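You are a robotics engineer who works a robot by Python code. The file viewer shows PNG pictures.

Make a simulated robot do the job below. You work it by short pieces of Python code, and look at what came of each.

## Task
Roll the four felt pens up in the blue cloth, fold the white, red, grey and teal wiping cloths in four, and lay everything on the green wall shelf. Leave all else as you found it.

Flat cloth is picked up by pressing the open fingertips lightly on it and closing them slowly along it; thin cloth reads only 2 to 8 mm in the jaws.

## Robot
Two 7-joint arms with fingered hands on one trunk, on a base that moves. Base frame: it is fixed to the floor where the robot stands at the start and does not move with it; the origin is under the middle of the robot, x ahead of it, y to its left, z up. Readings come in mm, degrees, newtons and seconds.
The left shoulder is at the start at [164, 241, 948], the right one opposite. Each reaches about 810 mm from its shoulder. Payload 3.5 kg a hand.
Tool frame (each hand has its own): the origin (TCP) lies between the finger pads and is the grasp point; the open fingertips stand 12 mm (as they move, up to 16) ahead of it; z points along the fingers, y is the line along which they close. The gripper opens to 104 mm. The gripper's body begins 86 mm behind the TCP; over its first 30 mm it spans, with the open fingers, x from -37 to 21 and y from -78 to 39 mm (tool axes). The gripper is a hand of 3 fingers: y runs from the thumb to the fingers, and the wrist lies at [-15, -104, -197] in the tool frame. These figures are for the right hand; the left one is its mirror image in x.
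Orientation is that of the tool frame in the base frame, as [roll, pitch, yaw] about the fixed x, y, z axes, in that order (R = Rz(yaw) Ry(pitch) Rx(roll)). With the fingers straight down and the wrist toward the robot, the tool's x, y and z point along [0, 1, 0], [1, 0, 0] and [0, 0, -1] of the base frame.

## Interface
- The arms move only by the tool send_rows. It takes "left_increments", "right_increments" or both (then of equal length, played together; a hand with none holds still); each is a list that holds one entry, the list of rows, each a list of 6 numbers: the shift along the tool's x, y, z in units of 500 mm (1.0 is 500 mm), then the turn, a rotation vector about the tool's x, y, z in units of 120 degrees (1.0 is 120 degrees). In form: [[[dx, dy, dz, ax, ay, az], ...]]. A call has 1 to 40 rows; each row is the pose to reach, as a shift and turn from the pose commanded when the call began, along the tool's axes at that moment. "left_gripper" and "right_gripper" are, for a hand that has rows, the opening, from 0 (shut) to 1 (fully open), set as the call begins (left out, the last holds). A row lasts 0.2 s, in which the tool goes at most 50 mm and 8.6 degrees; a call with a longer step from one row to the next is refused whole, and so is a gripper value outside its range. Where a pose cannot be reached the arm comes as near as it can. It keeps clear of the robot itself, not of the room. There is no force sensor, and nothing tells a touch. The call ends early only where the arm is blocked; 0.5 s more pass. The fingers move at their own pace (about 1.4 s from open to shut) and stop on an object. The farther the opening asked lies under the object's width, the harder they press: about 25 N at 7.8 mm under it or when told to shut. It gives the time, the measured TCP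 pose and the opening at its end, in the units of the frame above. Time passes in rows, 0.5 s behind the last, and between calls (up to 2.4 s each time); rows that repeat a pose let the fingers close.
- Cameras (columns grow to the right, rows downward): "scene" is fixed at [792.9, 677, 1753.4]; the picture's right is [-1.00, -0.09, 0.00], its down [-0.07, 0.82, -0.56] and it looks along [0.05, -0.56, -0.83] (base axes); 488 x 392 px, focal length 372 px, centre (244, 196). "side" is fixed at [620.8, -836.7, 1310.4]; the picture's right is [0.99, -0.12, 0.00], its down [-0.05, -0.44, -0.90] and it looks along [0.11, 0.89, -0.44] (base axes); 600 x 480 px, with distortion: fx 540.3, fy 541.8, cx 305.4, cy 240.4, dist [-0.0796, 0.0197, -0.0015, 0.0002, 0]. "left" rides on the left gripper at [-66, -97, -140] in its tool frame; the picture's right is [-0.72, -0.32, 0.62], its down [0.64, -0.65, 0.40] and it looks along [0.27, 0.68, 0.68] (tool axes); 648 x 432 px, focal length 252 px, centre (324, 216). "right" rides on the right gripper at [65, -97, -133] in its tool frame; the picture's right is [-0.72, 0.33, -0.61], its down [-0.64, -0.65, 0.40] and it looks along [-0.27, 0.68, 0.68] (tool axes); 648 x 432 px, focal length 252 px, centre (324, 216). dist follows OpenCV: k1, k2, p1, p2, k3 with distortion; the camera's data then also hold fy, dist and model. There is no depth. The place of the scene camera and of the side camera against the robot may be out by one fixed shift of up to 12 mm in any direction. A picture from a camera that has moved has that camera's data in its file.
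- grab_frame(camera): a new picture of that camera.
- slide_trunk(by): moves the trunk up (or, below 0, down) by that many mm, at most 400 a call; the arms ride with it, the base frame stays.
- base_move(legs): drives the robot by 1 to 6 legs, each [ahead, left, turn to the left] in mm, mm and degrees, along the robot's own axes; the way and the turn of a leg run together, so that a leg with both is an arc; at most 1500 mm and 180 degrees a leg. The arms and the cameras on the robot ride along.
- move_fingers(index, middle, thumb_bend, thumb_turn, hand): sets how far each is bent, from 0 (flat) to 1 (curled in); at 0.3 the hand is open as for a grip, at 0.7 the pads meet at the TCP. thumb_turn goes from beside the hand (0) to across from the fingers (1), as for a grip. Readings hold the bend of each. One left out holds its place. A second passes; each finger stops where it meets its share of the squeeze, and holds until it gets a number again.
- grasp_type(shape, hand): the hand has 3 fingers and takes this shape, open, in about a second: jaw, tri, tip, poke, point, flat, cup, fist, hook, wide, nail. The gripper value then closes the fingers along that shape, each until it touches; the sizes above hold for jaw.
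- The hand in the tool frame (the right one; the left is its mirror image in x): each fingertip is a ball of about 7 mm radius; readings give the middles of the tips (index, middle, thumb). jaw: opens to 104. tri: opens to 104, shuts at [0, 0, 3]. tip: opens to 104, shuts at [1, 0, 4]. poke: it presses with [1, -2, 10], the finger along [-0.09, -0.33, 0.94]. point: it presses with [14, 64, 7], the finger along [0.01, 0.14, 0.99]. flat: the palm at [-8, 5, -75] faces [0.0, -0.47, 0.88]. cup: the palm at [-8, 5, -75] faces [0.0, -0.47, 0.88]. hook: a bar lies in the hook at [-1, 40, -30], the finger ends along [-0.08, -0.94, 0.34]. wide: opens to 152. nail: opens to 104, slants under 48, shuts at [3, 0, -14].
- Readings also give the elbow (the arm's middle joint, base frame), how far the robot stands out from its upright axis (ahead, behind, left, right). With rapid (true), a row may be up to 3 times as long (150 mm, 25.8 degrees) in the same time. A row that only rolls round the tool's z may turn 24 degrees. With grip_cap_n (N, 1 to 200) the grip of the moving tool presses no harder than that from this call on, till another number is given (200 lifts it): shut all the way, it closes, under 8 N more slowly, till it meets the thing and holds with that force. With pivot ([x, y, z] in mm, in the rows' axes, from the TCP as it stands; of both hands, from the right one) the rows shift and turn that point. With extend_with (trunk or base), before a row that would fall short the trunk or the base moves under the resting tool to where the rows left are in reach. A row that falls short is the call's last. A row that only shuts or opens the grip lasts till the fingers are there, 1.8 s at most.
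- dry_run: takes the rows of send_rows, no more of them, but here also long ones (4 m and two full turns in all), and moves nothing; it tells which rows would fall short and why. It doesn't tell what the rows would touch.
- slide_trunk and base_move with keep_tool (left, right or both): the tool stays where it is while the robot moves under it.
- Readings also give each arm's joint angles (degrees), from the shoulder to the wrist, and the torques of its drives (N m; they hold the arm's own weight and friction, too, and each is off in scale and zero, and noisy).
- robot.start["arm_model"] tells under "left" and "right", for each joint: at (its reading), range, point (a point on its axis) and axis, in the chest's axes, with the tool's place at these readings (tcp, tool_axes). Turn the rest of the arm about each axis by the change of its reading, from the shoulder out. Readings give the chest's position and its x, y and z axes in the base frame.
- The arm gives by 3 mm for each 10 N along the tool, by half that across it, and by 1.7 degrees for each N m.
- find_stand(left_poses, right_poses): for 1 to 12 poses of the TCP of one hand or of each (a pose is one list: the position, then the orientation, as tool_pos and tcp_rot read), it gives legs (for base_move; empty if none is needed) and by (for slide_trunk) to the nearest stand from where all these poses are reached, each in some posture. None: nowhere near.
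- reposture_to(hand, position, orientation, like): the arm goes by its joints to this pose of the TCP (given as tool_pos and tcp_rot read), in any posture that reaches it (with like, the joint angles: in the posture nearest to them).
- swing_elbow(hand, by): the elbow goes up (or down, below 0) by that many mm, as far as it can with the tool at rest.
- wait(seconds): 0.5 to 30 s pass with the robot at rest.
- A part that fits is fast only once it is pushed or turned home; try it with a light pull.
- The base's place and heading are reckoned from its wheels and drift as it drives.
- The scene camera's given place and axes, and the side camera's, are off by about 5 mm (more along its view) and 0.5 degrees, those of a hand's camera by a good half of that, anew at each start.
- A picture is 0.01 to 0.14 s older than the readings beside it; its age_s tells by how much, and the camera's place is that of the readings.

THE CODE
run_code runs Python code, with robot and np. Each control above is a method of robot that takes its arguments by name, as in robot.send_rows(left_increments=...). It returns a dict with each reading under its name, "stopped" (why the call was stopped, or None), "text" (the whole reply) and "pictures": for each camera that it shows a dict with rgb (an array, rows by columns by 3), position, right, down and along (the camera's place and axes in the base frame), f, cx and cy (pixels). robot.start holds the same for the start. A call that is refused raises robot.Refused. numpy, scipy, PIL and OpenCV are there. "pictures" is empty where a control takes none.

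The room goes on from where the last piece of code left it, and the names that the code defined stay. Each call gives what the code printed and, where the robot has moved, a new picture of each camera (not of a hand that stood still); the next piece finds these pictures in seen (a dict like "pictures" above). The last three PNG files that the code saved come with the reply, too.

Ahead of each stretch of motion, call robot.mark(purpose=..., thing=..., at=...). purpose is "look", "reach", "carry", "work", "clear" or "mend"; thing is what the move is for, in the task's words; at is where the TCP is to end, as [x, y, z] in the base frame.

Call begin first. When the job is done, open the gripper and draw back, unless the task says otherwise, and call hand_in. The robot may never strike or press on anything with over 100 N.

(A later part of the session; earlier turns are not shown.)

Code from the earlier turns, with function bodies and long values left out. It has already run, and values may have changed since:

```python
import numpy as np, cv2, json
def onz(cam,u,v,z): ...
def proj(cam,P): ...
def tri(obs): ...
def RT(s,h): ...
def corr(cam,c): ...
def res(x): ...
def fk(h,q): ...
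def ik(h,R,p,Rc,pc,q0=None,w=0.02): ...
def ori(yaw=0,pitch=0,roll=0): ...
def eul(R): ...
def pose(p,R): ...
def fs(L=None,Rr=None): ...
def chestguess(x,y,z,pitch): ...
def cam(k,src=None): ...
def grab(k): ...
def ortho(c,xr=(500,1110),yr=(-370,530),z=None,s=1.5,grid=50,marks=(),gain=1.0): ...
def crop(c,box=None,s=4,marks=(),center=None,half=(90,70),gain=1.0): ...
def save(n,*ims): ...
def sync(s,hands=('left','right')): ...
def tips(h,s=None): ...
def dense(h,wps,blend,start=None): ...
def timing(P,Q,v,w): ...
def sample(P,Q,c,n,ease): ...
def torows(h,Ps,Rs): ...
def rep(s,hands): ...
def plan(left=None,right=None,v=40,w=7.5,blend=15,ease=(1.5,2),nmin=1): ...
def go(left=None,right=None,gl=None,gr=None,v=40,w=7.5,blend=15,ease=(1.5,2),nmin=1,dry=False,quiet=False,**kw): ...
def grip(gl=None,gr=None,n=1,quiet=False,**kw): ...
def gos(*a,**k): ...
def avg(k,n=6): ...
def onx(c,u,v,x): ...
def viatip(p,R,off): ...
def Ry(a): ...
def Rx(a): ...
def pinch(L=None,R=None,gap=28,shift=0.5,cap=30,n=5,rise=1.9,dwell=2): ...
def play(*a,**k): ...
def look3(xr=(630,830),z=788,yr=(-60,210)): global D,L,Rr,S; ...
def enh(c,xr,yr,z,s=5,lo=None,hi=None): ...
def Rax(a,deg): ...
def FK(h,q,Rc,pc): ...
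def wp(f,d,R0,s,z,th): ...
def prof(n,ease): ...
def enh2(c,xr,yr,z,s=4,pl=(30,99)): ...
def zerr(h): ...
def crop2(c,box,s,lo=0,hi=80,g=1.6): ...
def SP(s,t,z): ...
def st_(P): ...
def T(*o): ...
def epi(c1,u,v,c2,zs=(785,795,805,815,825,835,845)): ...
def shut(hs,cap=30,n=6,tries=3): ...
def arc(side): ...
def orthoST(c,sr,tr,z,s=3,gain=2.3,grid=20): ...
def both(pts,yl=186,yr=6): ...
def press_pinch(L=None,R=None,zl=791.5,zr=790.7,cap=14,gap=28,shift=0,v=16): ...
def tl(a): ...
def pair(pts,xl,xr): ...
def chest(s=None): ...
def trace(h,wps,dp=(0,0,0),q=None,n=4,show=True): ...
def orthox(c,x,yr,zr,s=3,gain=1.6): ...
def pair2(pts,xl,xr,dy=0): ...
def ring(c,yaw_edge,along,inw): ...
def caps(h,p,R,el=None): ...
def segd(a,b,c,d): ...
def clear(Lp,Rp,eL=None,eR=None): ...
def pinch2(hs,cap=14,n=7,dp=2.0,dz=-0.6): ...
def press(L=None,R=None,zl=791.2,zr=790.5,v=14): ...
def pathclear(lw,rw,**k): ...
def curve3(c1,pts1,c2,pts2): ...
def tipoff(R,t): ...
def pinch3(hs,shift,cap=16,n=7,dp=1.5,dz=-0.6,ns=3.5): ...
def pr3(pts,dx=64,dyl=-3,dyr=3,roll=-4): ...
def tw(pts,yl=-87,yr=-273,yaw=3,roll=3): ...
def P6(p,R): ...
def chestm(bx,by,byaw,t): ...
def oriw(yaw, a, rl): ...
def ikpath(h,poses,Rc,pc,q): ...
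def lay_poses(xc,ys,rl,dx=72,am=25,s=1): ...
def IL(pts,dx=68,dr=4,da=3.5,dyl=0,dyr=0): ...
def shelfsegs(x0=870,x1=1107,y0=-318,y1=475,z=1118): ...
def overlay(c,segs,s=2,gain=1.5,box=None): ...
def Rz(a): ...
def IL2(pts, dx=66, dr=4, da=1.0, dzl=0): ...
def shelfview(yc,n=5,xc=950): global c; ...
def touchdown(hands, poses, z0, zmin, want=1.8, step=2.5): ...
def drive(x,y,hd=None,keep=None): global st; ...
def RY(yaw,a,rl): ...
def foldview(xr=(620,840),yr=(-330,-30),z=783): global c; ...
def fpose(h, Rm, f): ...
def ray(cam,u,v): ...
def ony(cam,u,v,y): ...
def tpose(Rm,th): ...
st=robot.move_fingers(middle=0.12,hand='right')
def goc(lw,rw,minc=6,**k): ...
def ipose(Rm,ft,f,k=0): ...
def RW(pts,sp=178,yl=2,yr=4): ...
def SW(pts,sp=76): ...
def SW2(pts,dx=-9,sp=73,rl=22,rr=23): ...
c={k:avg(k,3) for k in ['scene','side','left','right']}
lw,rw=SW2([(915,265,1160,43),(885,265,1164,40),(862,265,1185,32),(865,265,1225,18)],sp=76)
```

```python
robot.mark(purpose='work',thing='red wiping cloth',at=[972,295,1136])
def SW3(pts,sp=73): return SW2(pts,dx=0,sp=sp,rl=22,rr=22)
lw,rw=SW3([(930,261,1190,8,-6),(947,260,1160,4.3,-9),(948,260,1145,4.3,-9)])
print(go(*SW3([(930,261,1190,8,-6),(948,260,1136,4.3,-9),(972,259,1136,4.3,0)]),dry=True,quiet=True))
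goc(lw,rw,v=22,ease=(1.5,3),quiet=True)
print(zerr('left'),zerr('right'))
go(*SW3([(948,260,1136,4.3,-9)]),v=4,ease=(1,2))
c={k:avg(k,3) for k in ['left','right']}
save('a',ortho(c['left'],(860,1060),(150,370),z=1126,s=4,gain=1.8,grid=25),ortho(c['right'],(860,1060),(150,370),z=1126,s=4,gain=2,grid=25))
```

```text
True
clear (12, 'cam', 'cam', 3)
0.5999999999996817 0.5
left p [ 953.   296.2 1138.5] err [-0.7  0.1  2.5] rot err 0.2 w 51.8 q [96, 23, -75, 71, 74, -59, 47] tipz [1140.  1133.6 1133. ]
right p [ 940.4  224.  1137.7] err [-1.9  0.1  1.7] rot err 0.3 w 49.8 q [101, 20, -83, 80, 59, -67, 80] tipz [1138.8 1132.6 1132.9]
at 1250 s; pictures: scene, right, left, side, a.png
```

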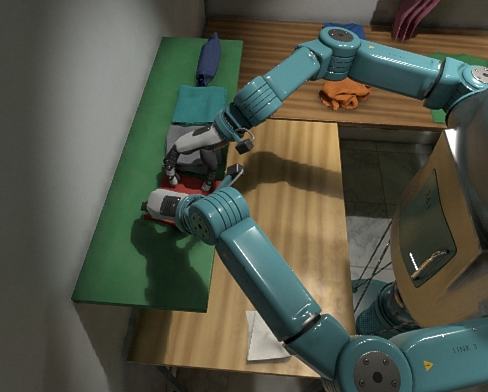

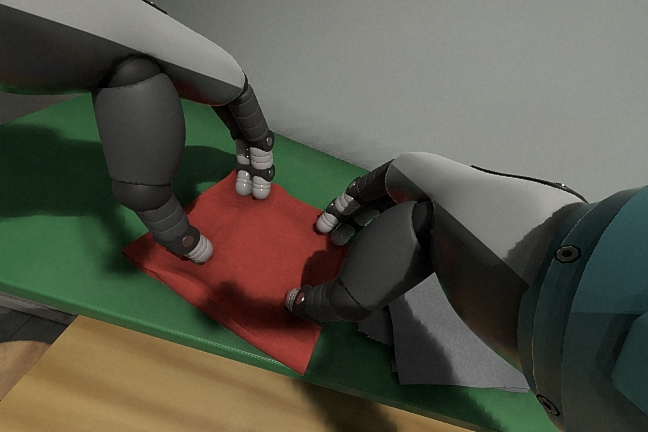

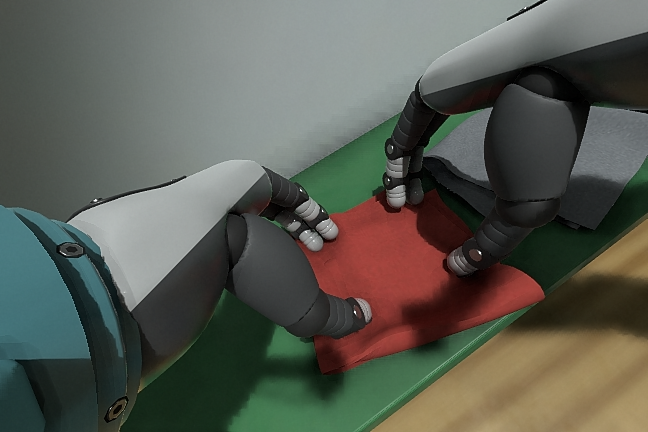

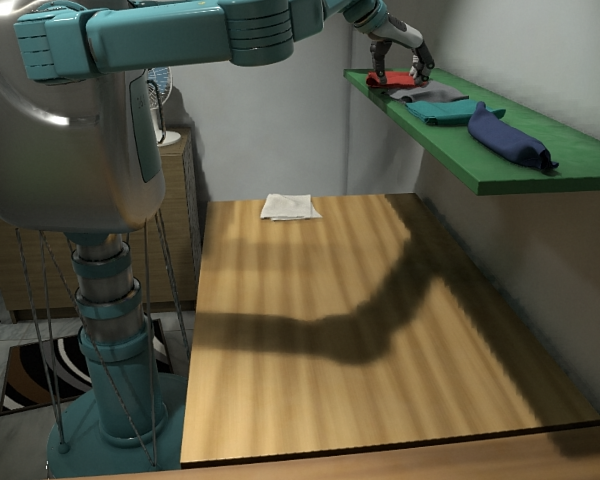

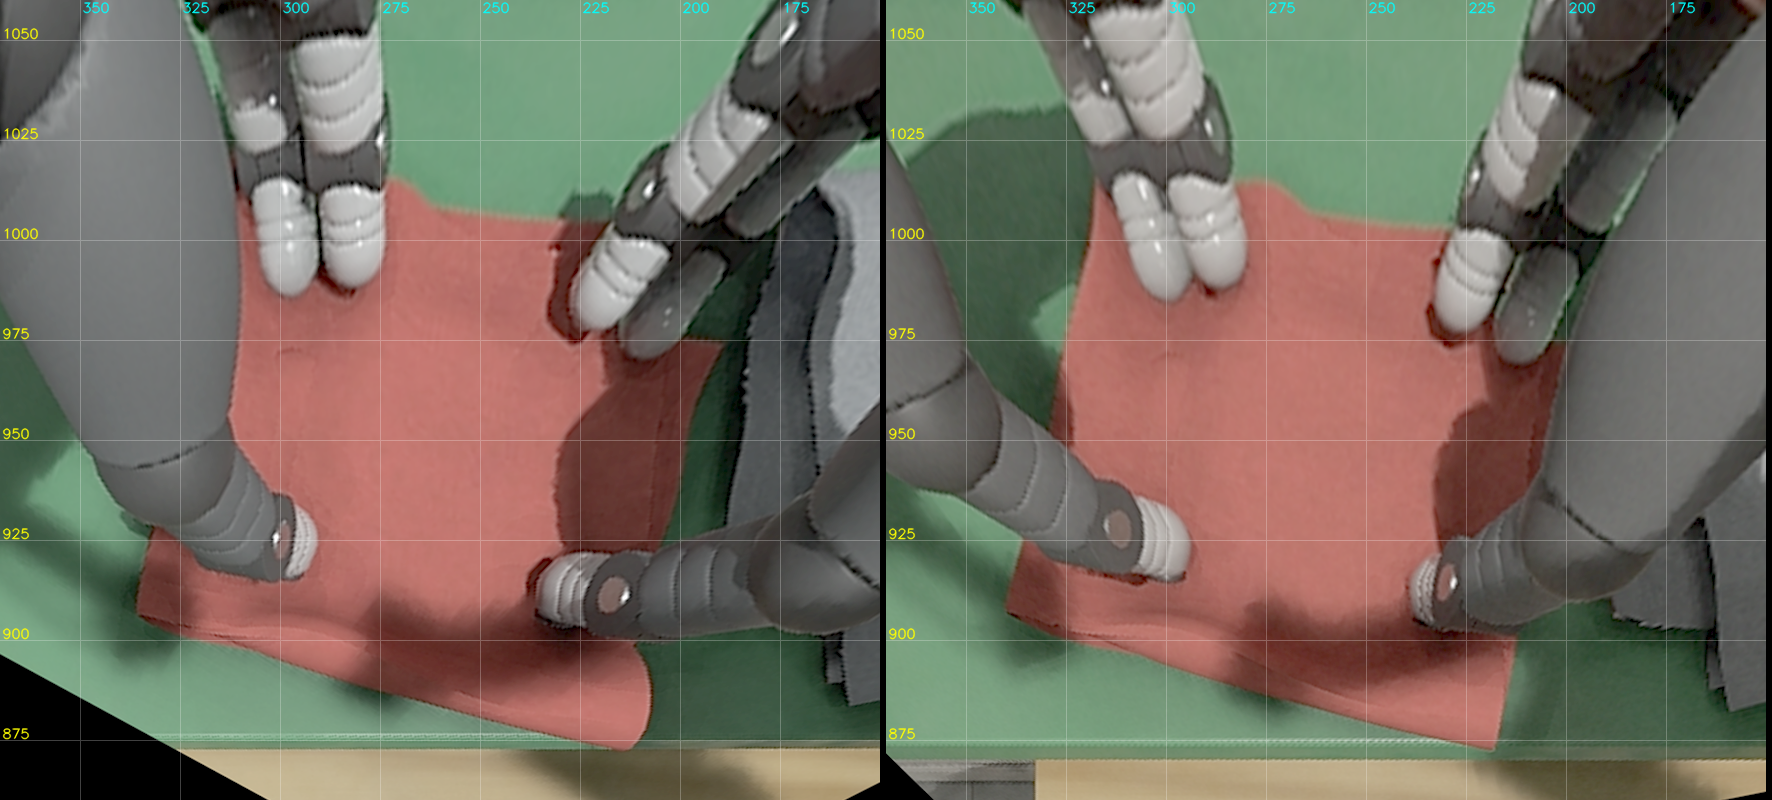

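```python
goc(*SW3([(971,257,1136,4.3,1)]),v=9,w=4,ease=(1.5,2.5))
robot.mark(purpose='clear',thing='red wiping cloth',at=[900,295,1220])
goc(*SW3([(969,257,1160,5,1),(940,257,1200,9,0),(895,257,1220,12,0)]),v=24,quiet=True)
shelfview(260)
```

```text
clear (12, 'cam', 'cam', 0)
left p [ 968.9  293.1 1138. ] err [-1.5 -0.4  2. ] rot err 0.3 w 51.5 q [98, 20, -78, 69, 66, -61, 60] tipz [1139.5 1133.  1132.5]
right p [ 969.   220.4 1137.7] err [-2.6 -0.1  1.7] rot err 0.1 w 51.5 q [100, 18, -81, 67, 69, -59, 59] tipz [1138.7 1132.4 1132.4]
clear (12, 'cam', 'cam', 0)
at 1254 s; pictures: scene, right, left, side, a.png, b.png, c.png
```

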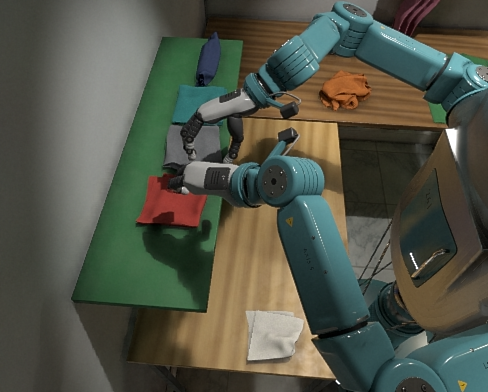

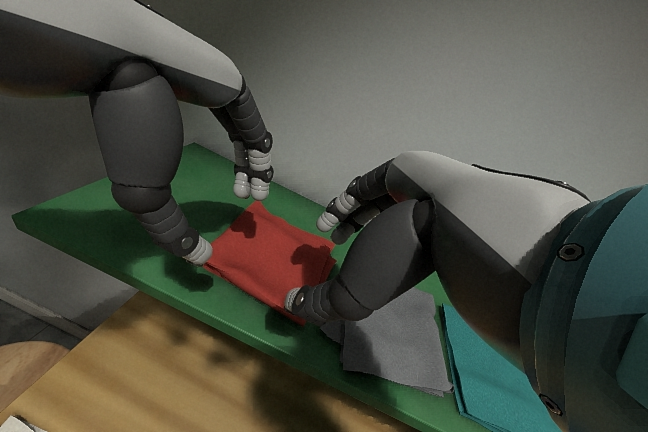

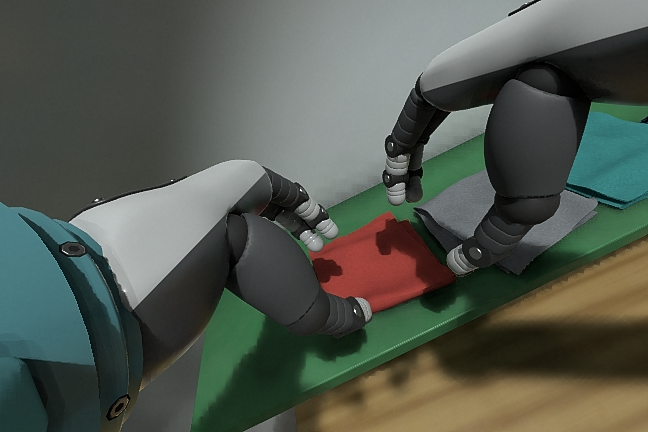

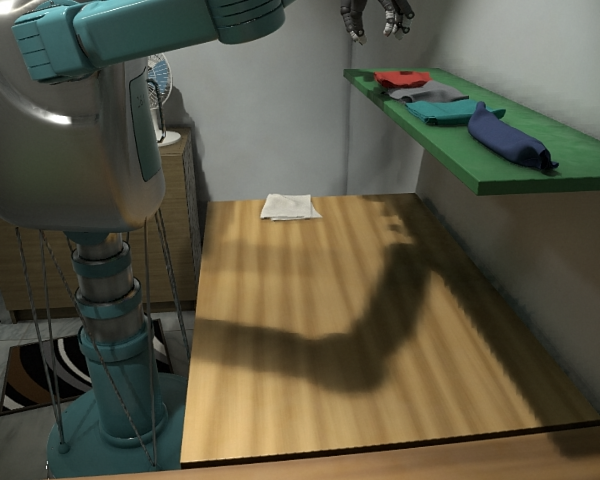

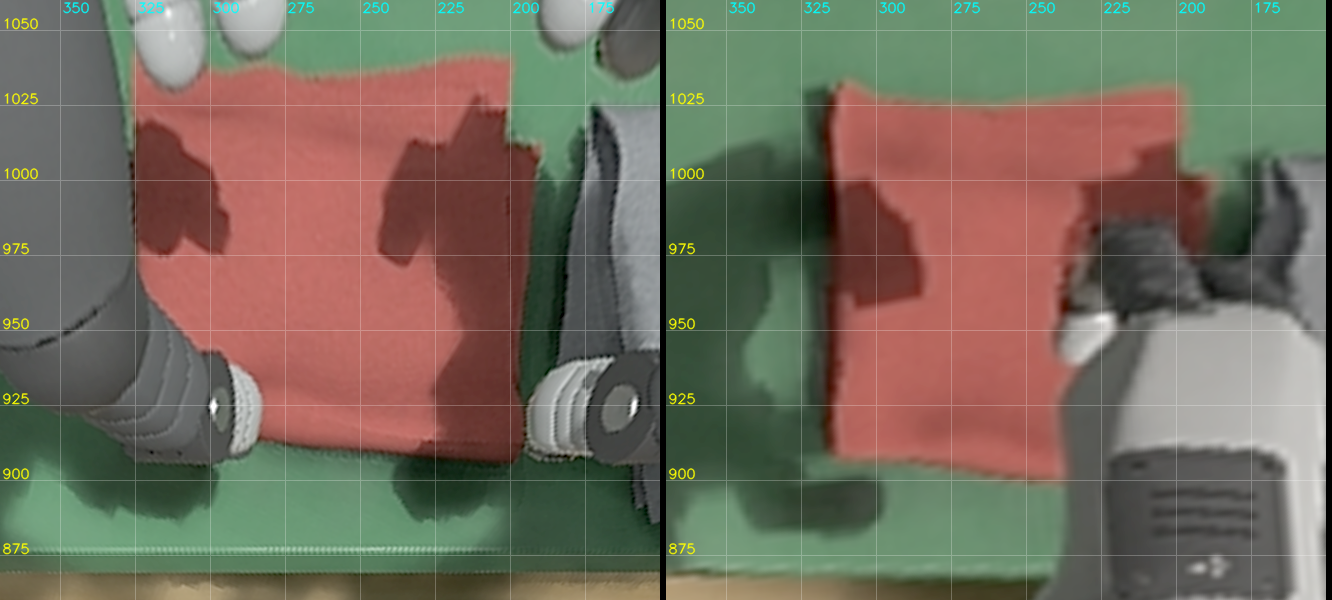

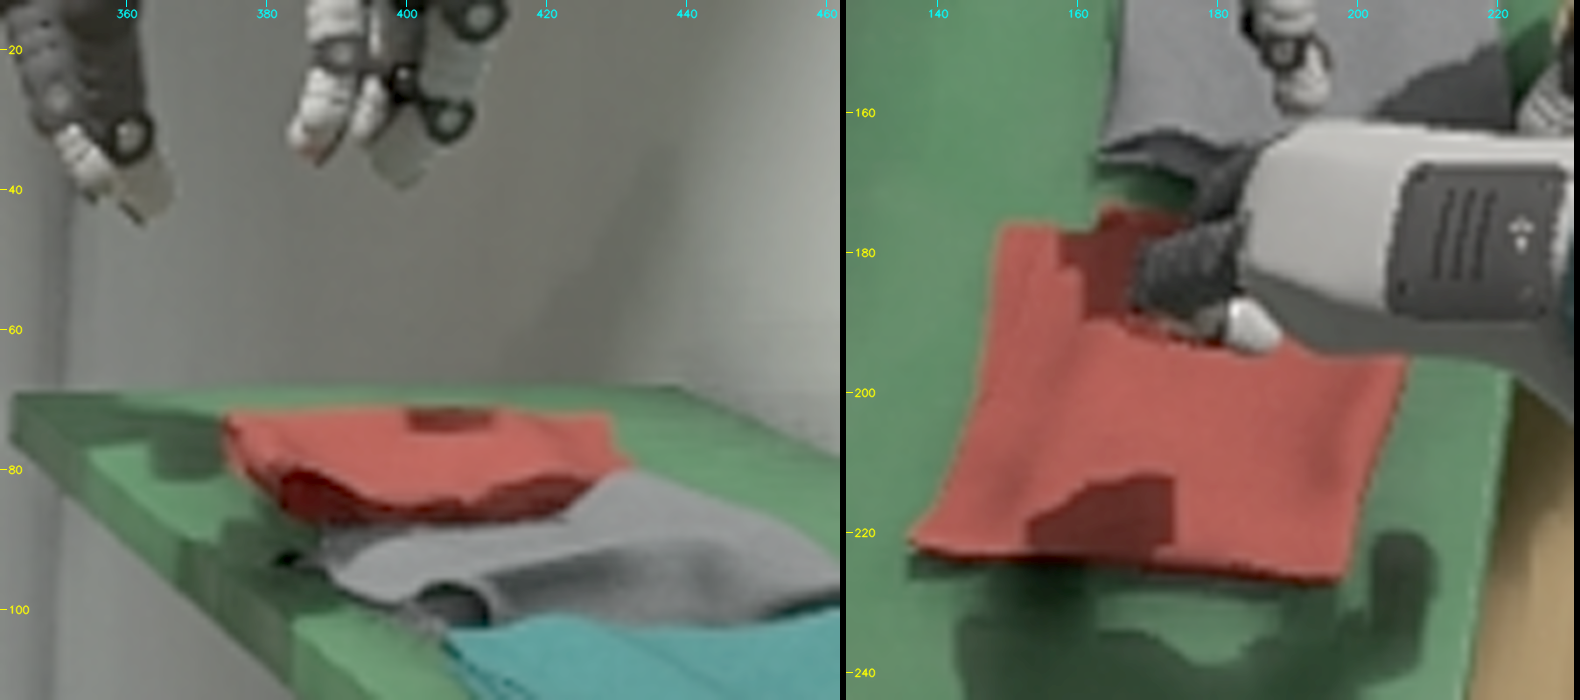

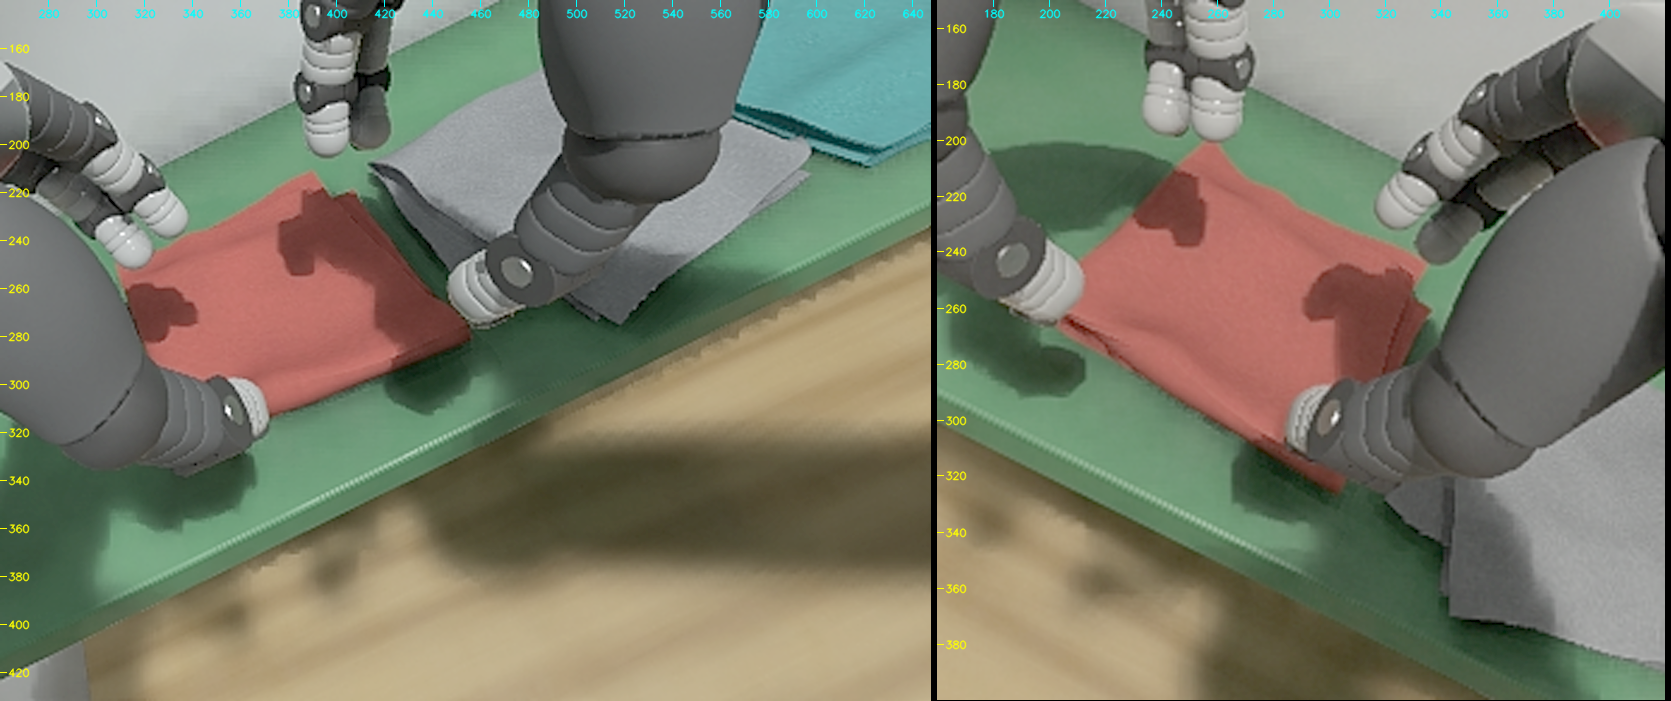

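```python
robot.mark(purpose='reach',thing='white wiping cloth',at=[745,468,850])
drive(150,405,0)
goc(*SW3([(742,425,1000,8,0),(745,432,850,4.3,0)]),v=42,gl=48,gr=48)
c={k:avg(k,4) for k in ['scene','side','left','right']}
save('a',ortho(c['left'],(630,850),(330,530),z=787,s=4,gain=1.0,grid=25),ortho(c['right'],(630,850),(330,530),z=787,s=4,gain=1.1,grid=25))
save('b',crop(c['side'],center=(740,430,800),half=(50,35),s=10,gain=0.9),ortho(c['scene'],(630,850),(330,530),z=787,s=3,gain=0.9,grid=25))
save('c',crop(c['left'],box=(280,180,600,432),s=2.8,gain=1.1),crop(c['right'],box=(80,170,400,432),s=2.8,gain=1.2))
```

```text
base None [153.2, 403.2, -0.3] [745.8, 445.7, 1220.4] [744.5, 373.1, 1220.7]
clear (11, 'cam', 'cam', 0)
left p [744.8 468.8 850.1] err [-0.2  0.3  0.1] rot err 0.4 w 47.3 q [69, 29, -90, 82, 30, -39, 86] tipz [851.3 844.9 845. ]
right p [745.9 395.6 849.9] err [ 0.9  0.1 -0.1] rot err 0.4 w 48.2 q [72, 19, -95, 76, 29, -40, 91] tipz [851.  844.4 843.8]
at 1259 s; pictures: scene, right, left, side, a.png, b.png, c.png
```

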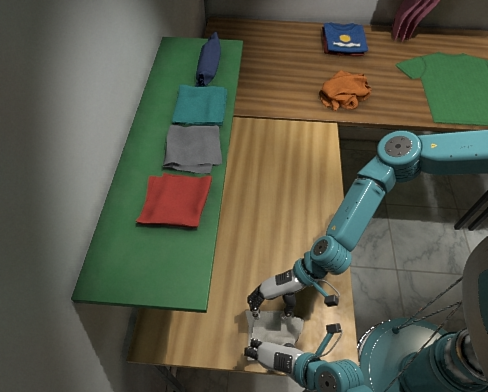

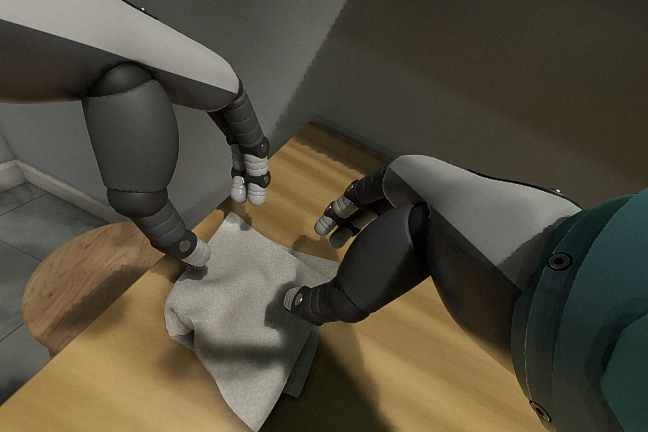

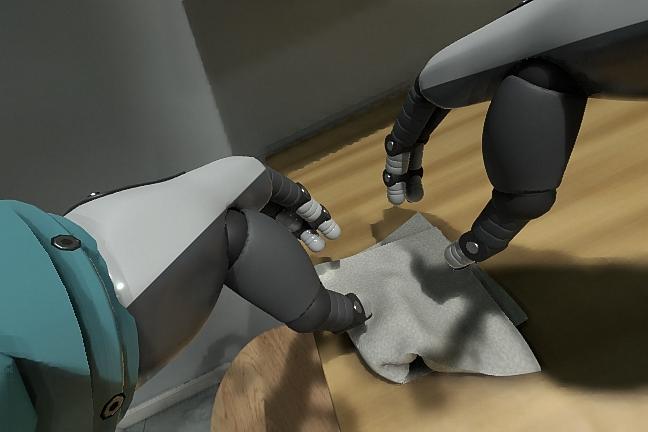

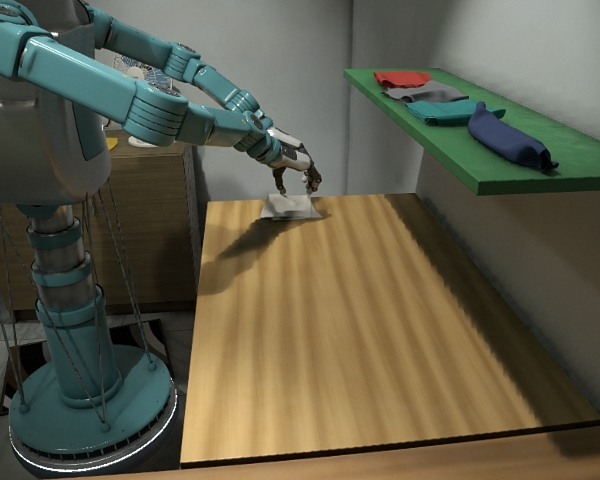

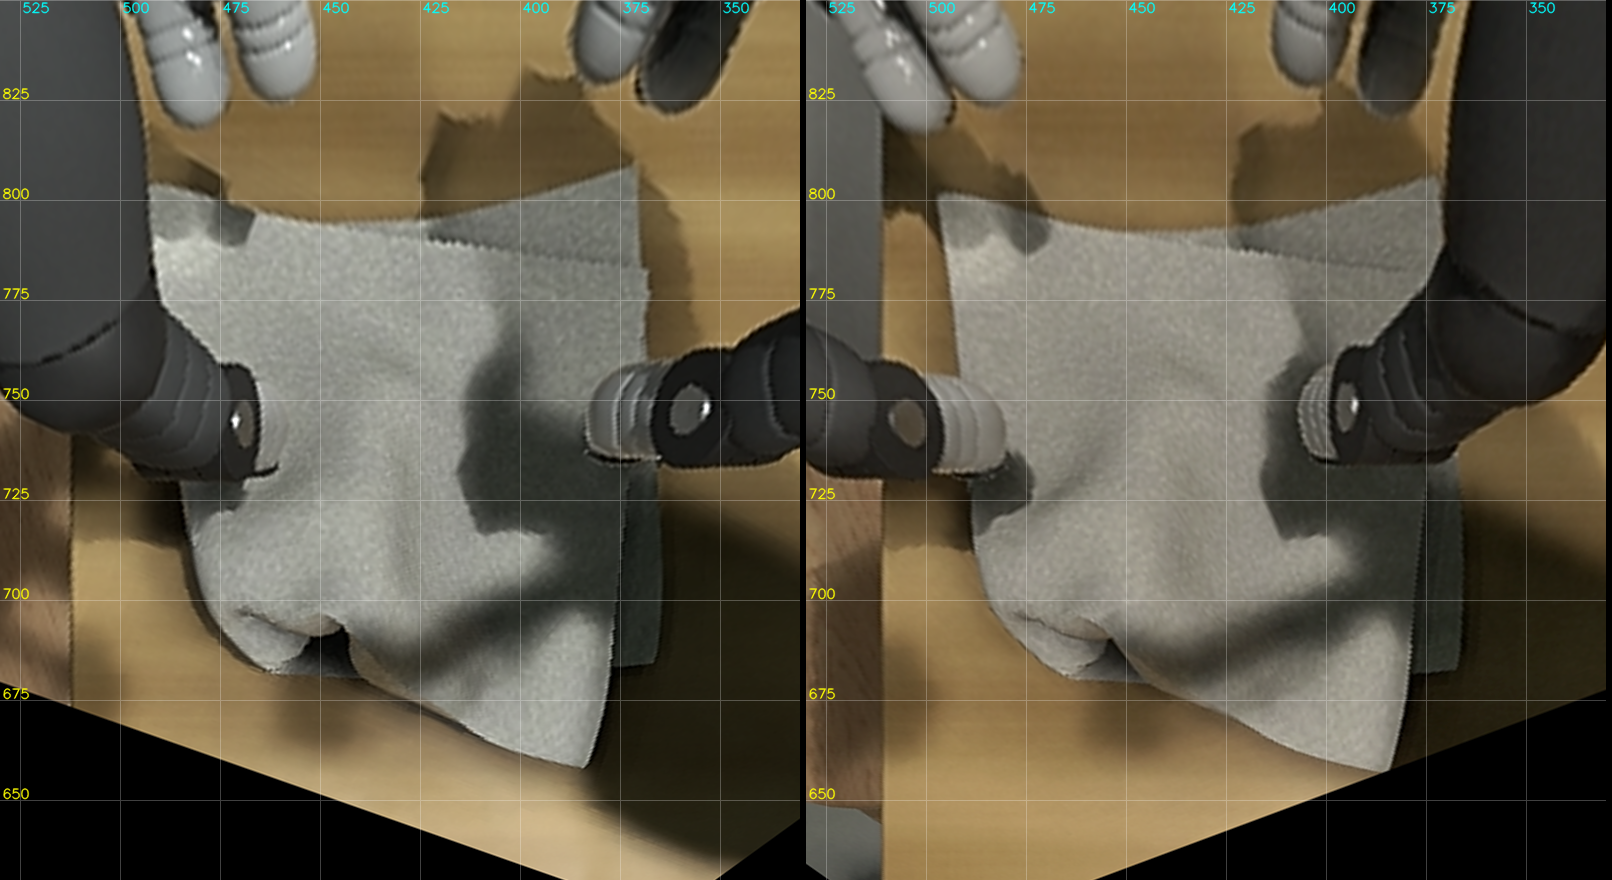

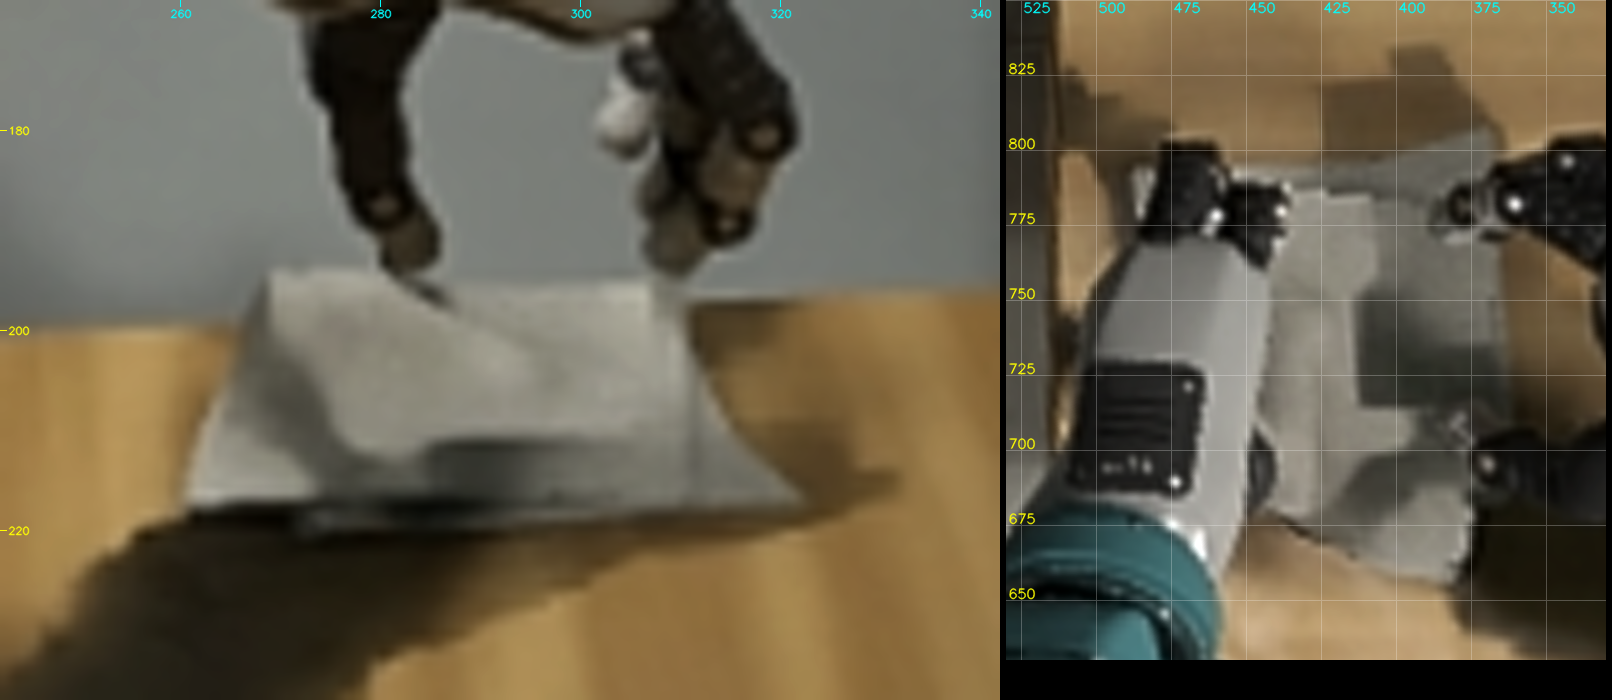

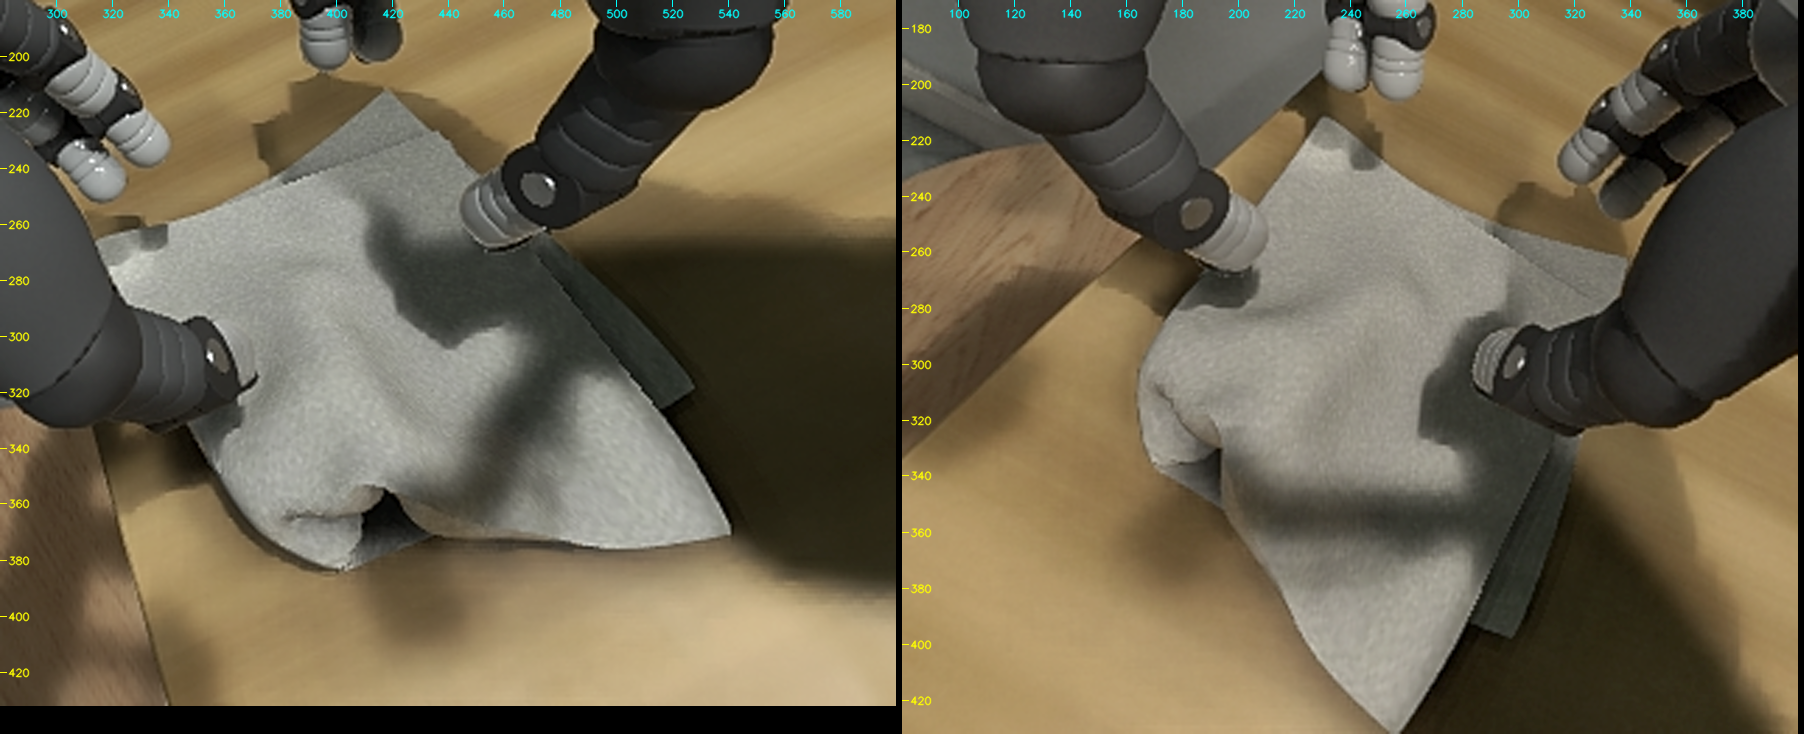

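```python
robot.mark(purpose='reach',thing='white wiping cloth',at=[763,474,795])
RL=ori(0,5,-22);RR=ori(0,16,22)
ftr=np.array(st['right_fingertips'])
pr=lambda f:ipose(RR,ftr,f,2)
goc([((760,473,830),RL),((762,474,806),RL)],[pr((678,396,828)),pr((671,395,803))],gl=32,v=16,ease=(1.5,3))
go([((762,474,795),RL)],[pr((671,395,788))],v=5,ease=(1,2))
print(tips('left').round(1),tips('right').round(1))
c={k:avg(k,3) for k in ['left','right']}
save('a',ortho(c['left'],(630,850),(330,530),z=787,s=4,gain=1.0,grid=25),ortho(c['right'],(630,850),(330,530),z=787,s=4,gain=1.1,grid=25))
```

```text
clear (13, 'cam', 'cam', 0)
left p [762.  474.3 805.7] err [ 0.   0.3 -0.3] rot err 0.3 w 32.2 q [65, 24, -90, 69, 29, -30, 83] tipz [805.5 799.7 801. ]
right p [702.3 394.4 815.4] err [ 0.9  0.2 -0. ] rot err 0.2 w 48.2 q [58, 23, -92, 85, -6, -45, 108] tipz [822.8 816.3 802.9]
left p [762.6 474.2 798.1] err [0.6 0.2 3.1] rot err 0.4 w 32.2 q [64, 23, -90, 66, 28, -29, 83] tipz [797.9 792.  794.4]
right p [702.  394.3 801.9] err [0.6 0.1 1.5] rot err 0.3 w 48.2 q [56, 22, -91, 82, -8, -43, 109] tipz [809.3 802.7 791.1]
[[785.4 467.2 797.9]
 [785.2 481.9 792. ]
 [739.5 472.2 794.4]] [[732.6 401.  809.3]
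 [733.8 386.4 802.7]
 [672.9 397.2 791.1]]
at 1262 s; pictures: scene, right, left, side, a.png
```

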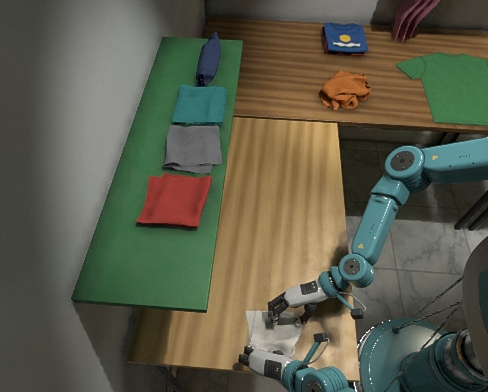

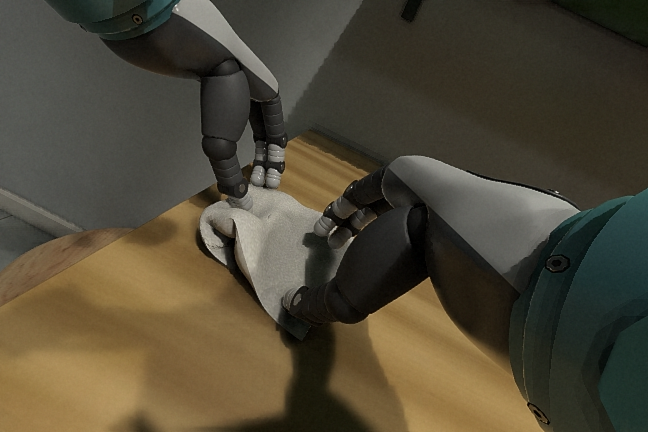

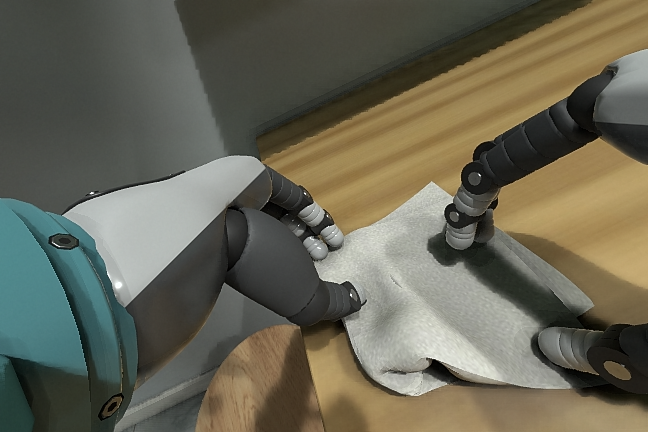

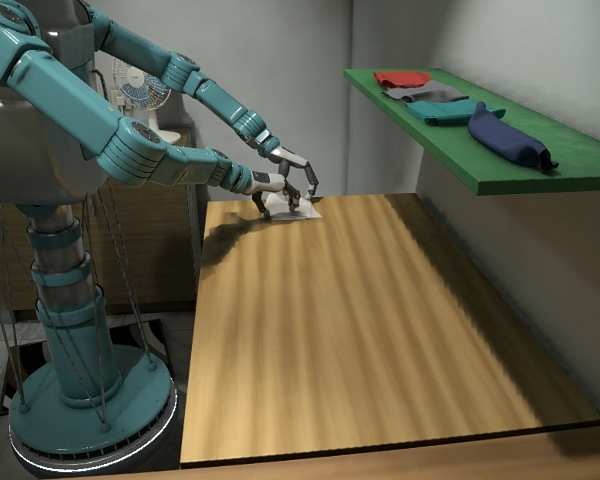

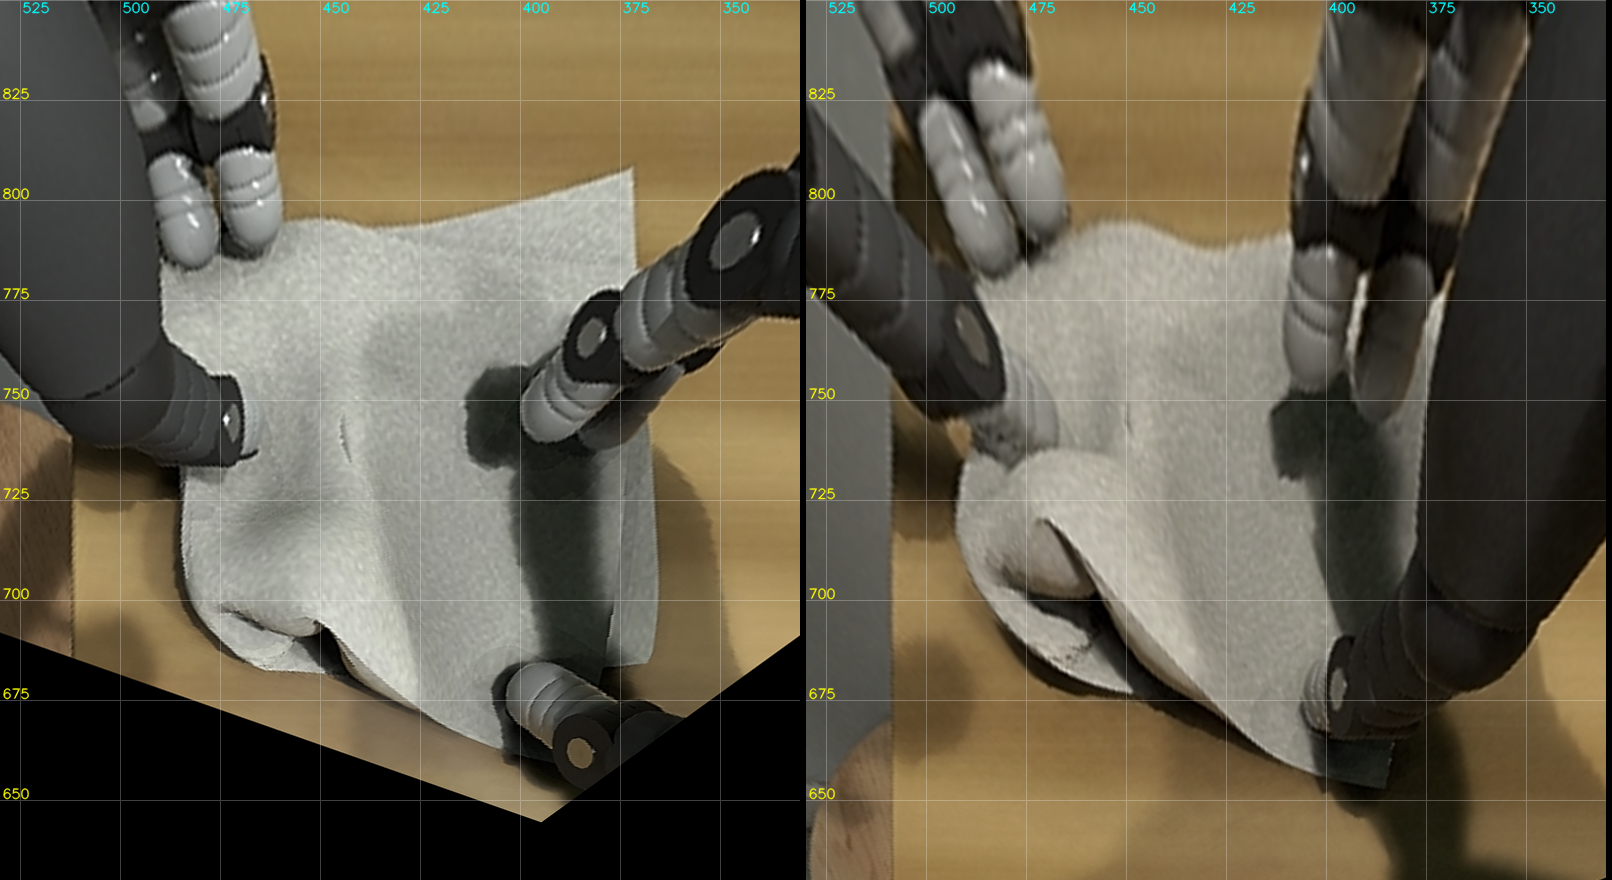

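```python
robot.mark(purpose='work',thing='white wiping cloth',at=[706,371,800])
c0=c
go(None,[pr((675,372,788))],v=6,ease=(1,2))
print(tips('right').round(1))
c={k:avg(k,3) for k in ['left','right']}
save('a',ortho(c['left'],(630,850),(330,530),z=787,s=4,gain=1.0,grid=25),ortho(c['right'],(630,850),(330,530),z=787,s=4,gain=1.1,grid=25))
save('b',crop(c0['right'],box=(170,170,330,350),s=5,gain=1.3),crop(c['right'],box=(160,160,320,340),s=5,gain=1.3))
```

```text
right p [706.4 372.9 801.9] err [1.  1.7 1.5] rot err 0.3 w 47.9 q [56, 25, -90, 83, -7, -41, 108] tipz [809.2 802.7 790.9]
[[737.1 379.6 809.2]
 [738.2 365.  802.7]
 [677.4 373.9 790.9]]
at 1264 s; pictures: scene, right, side, a.png, b.png
```

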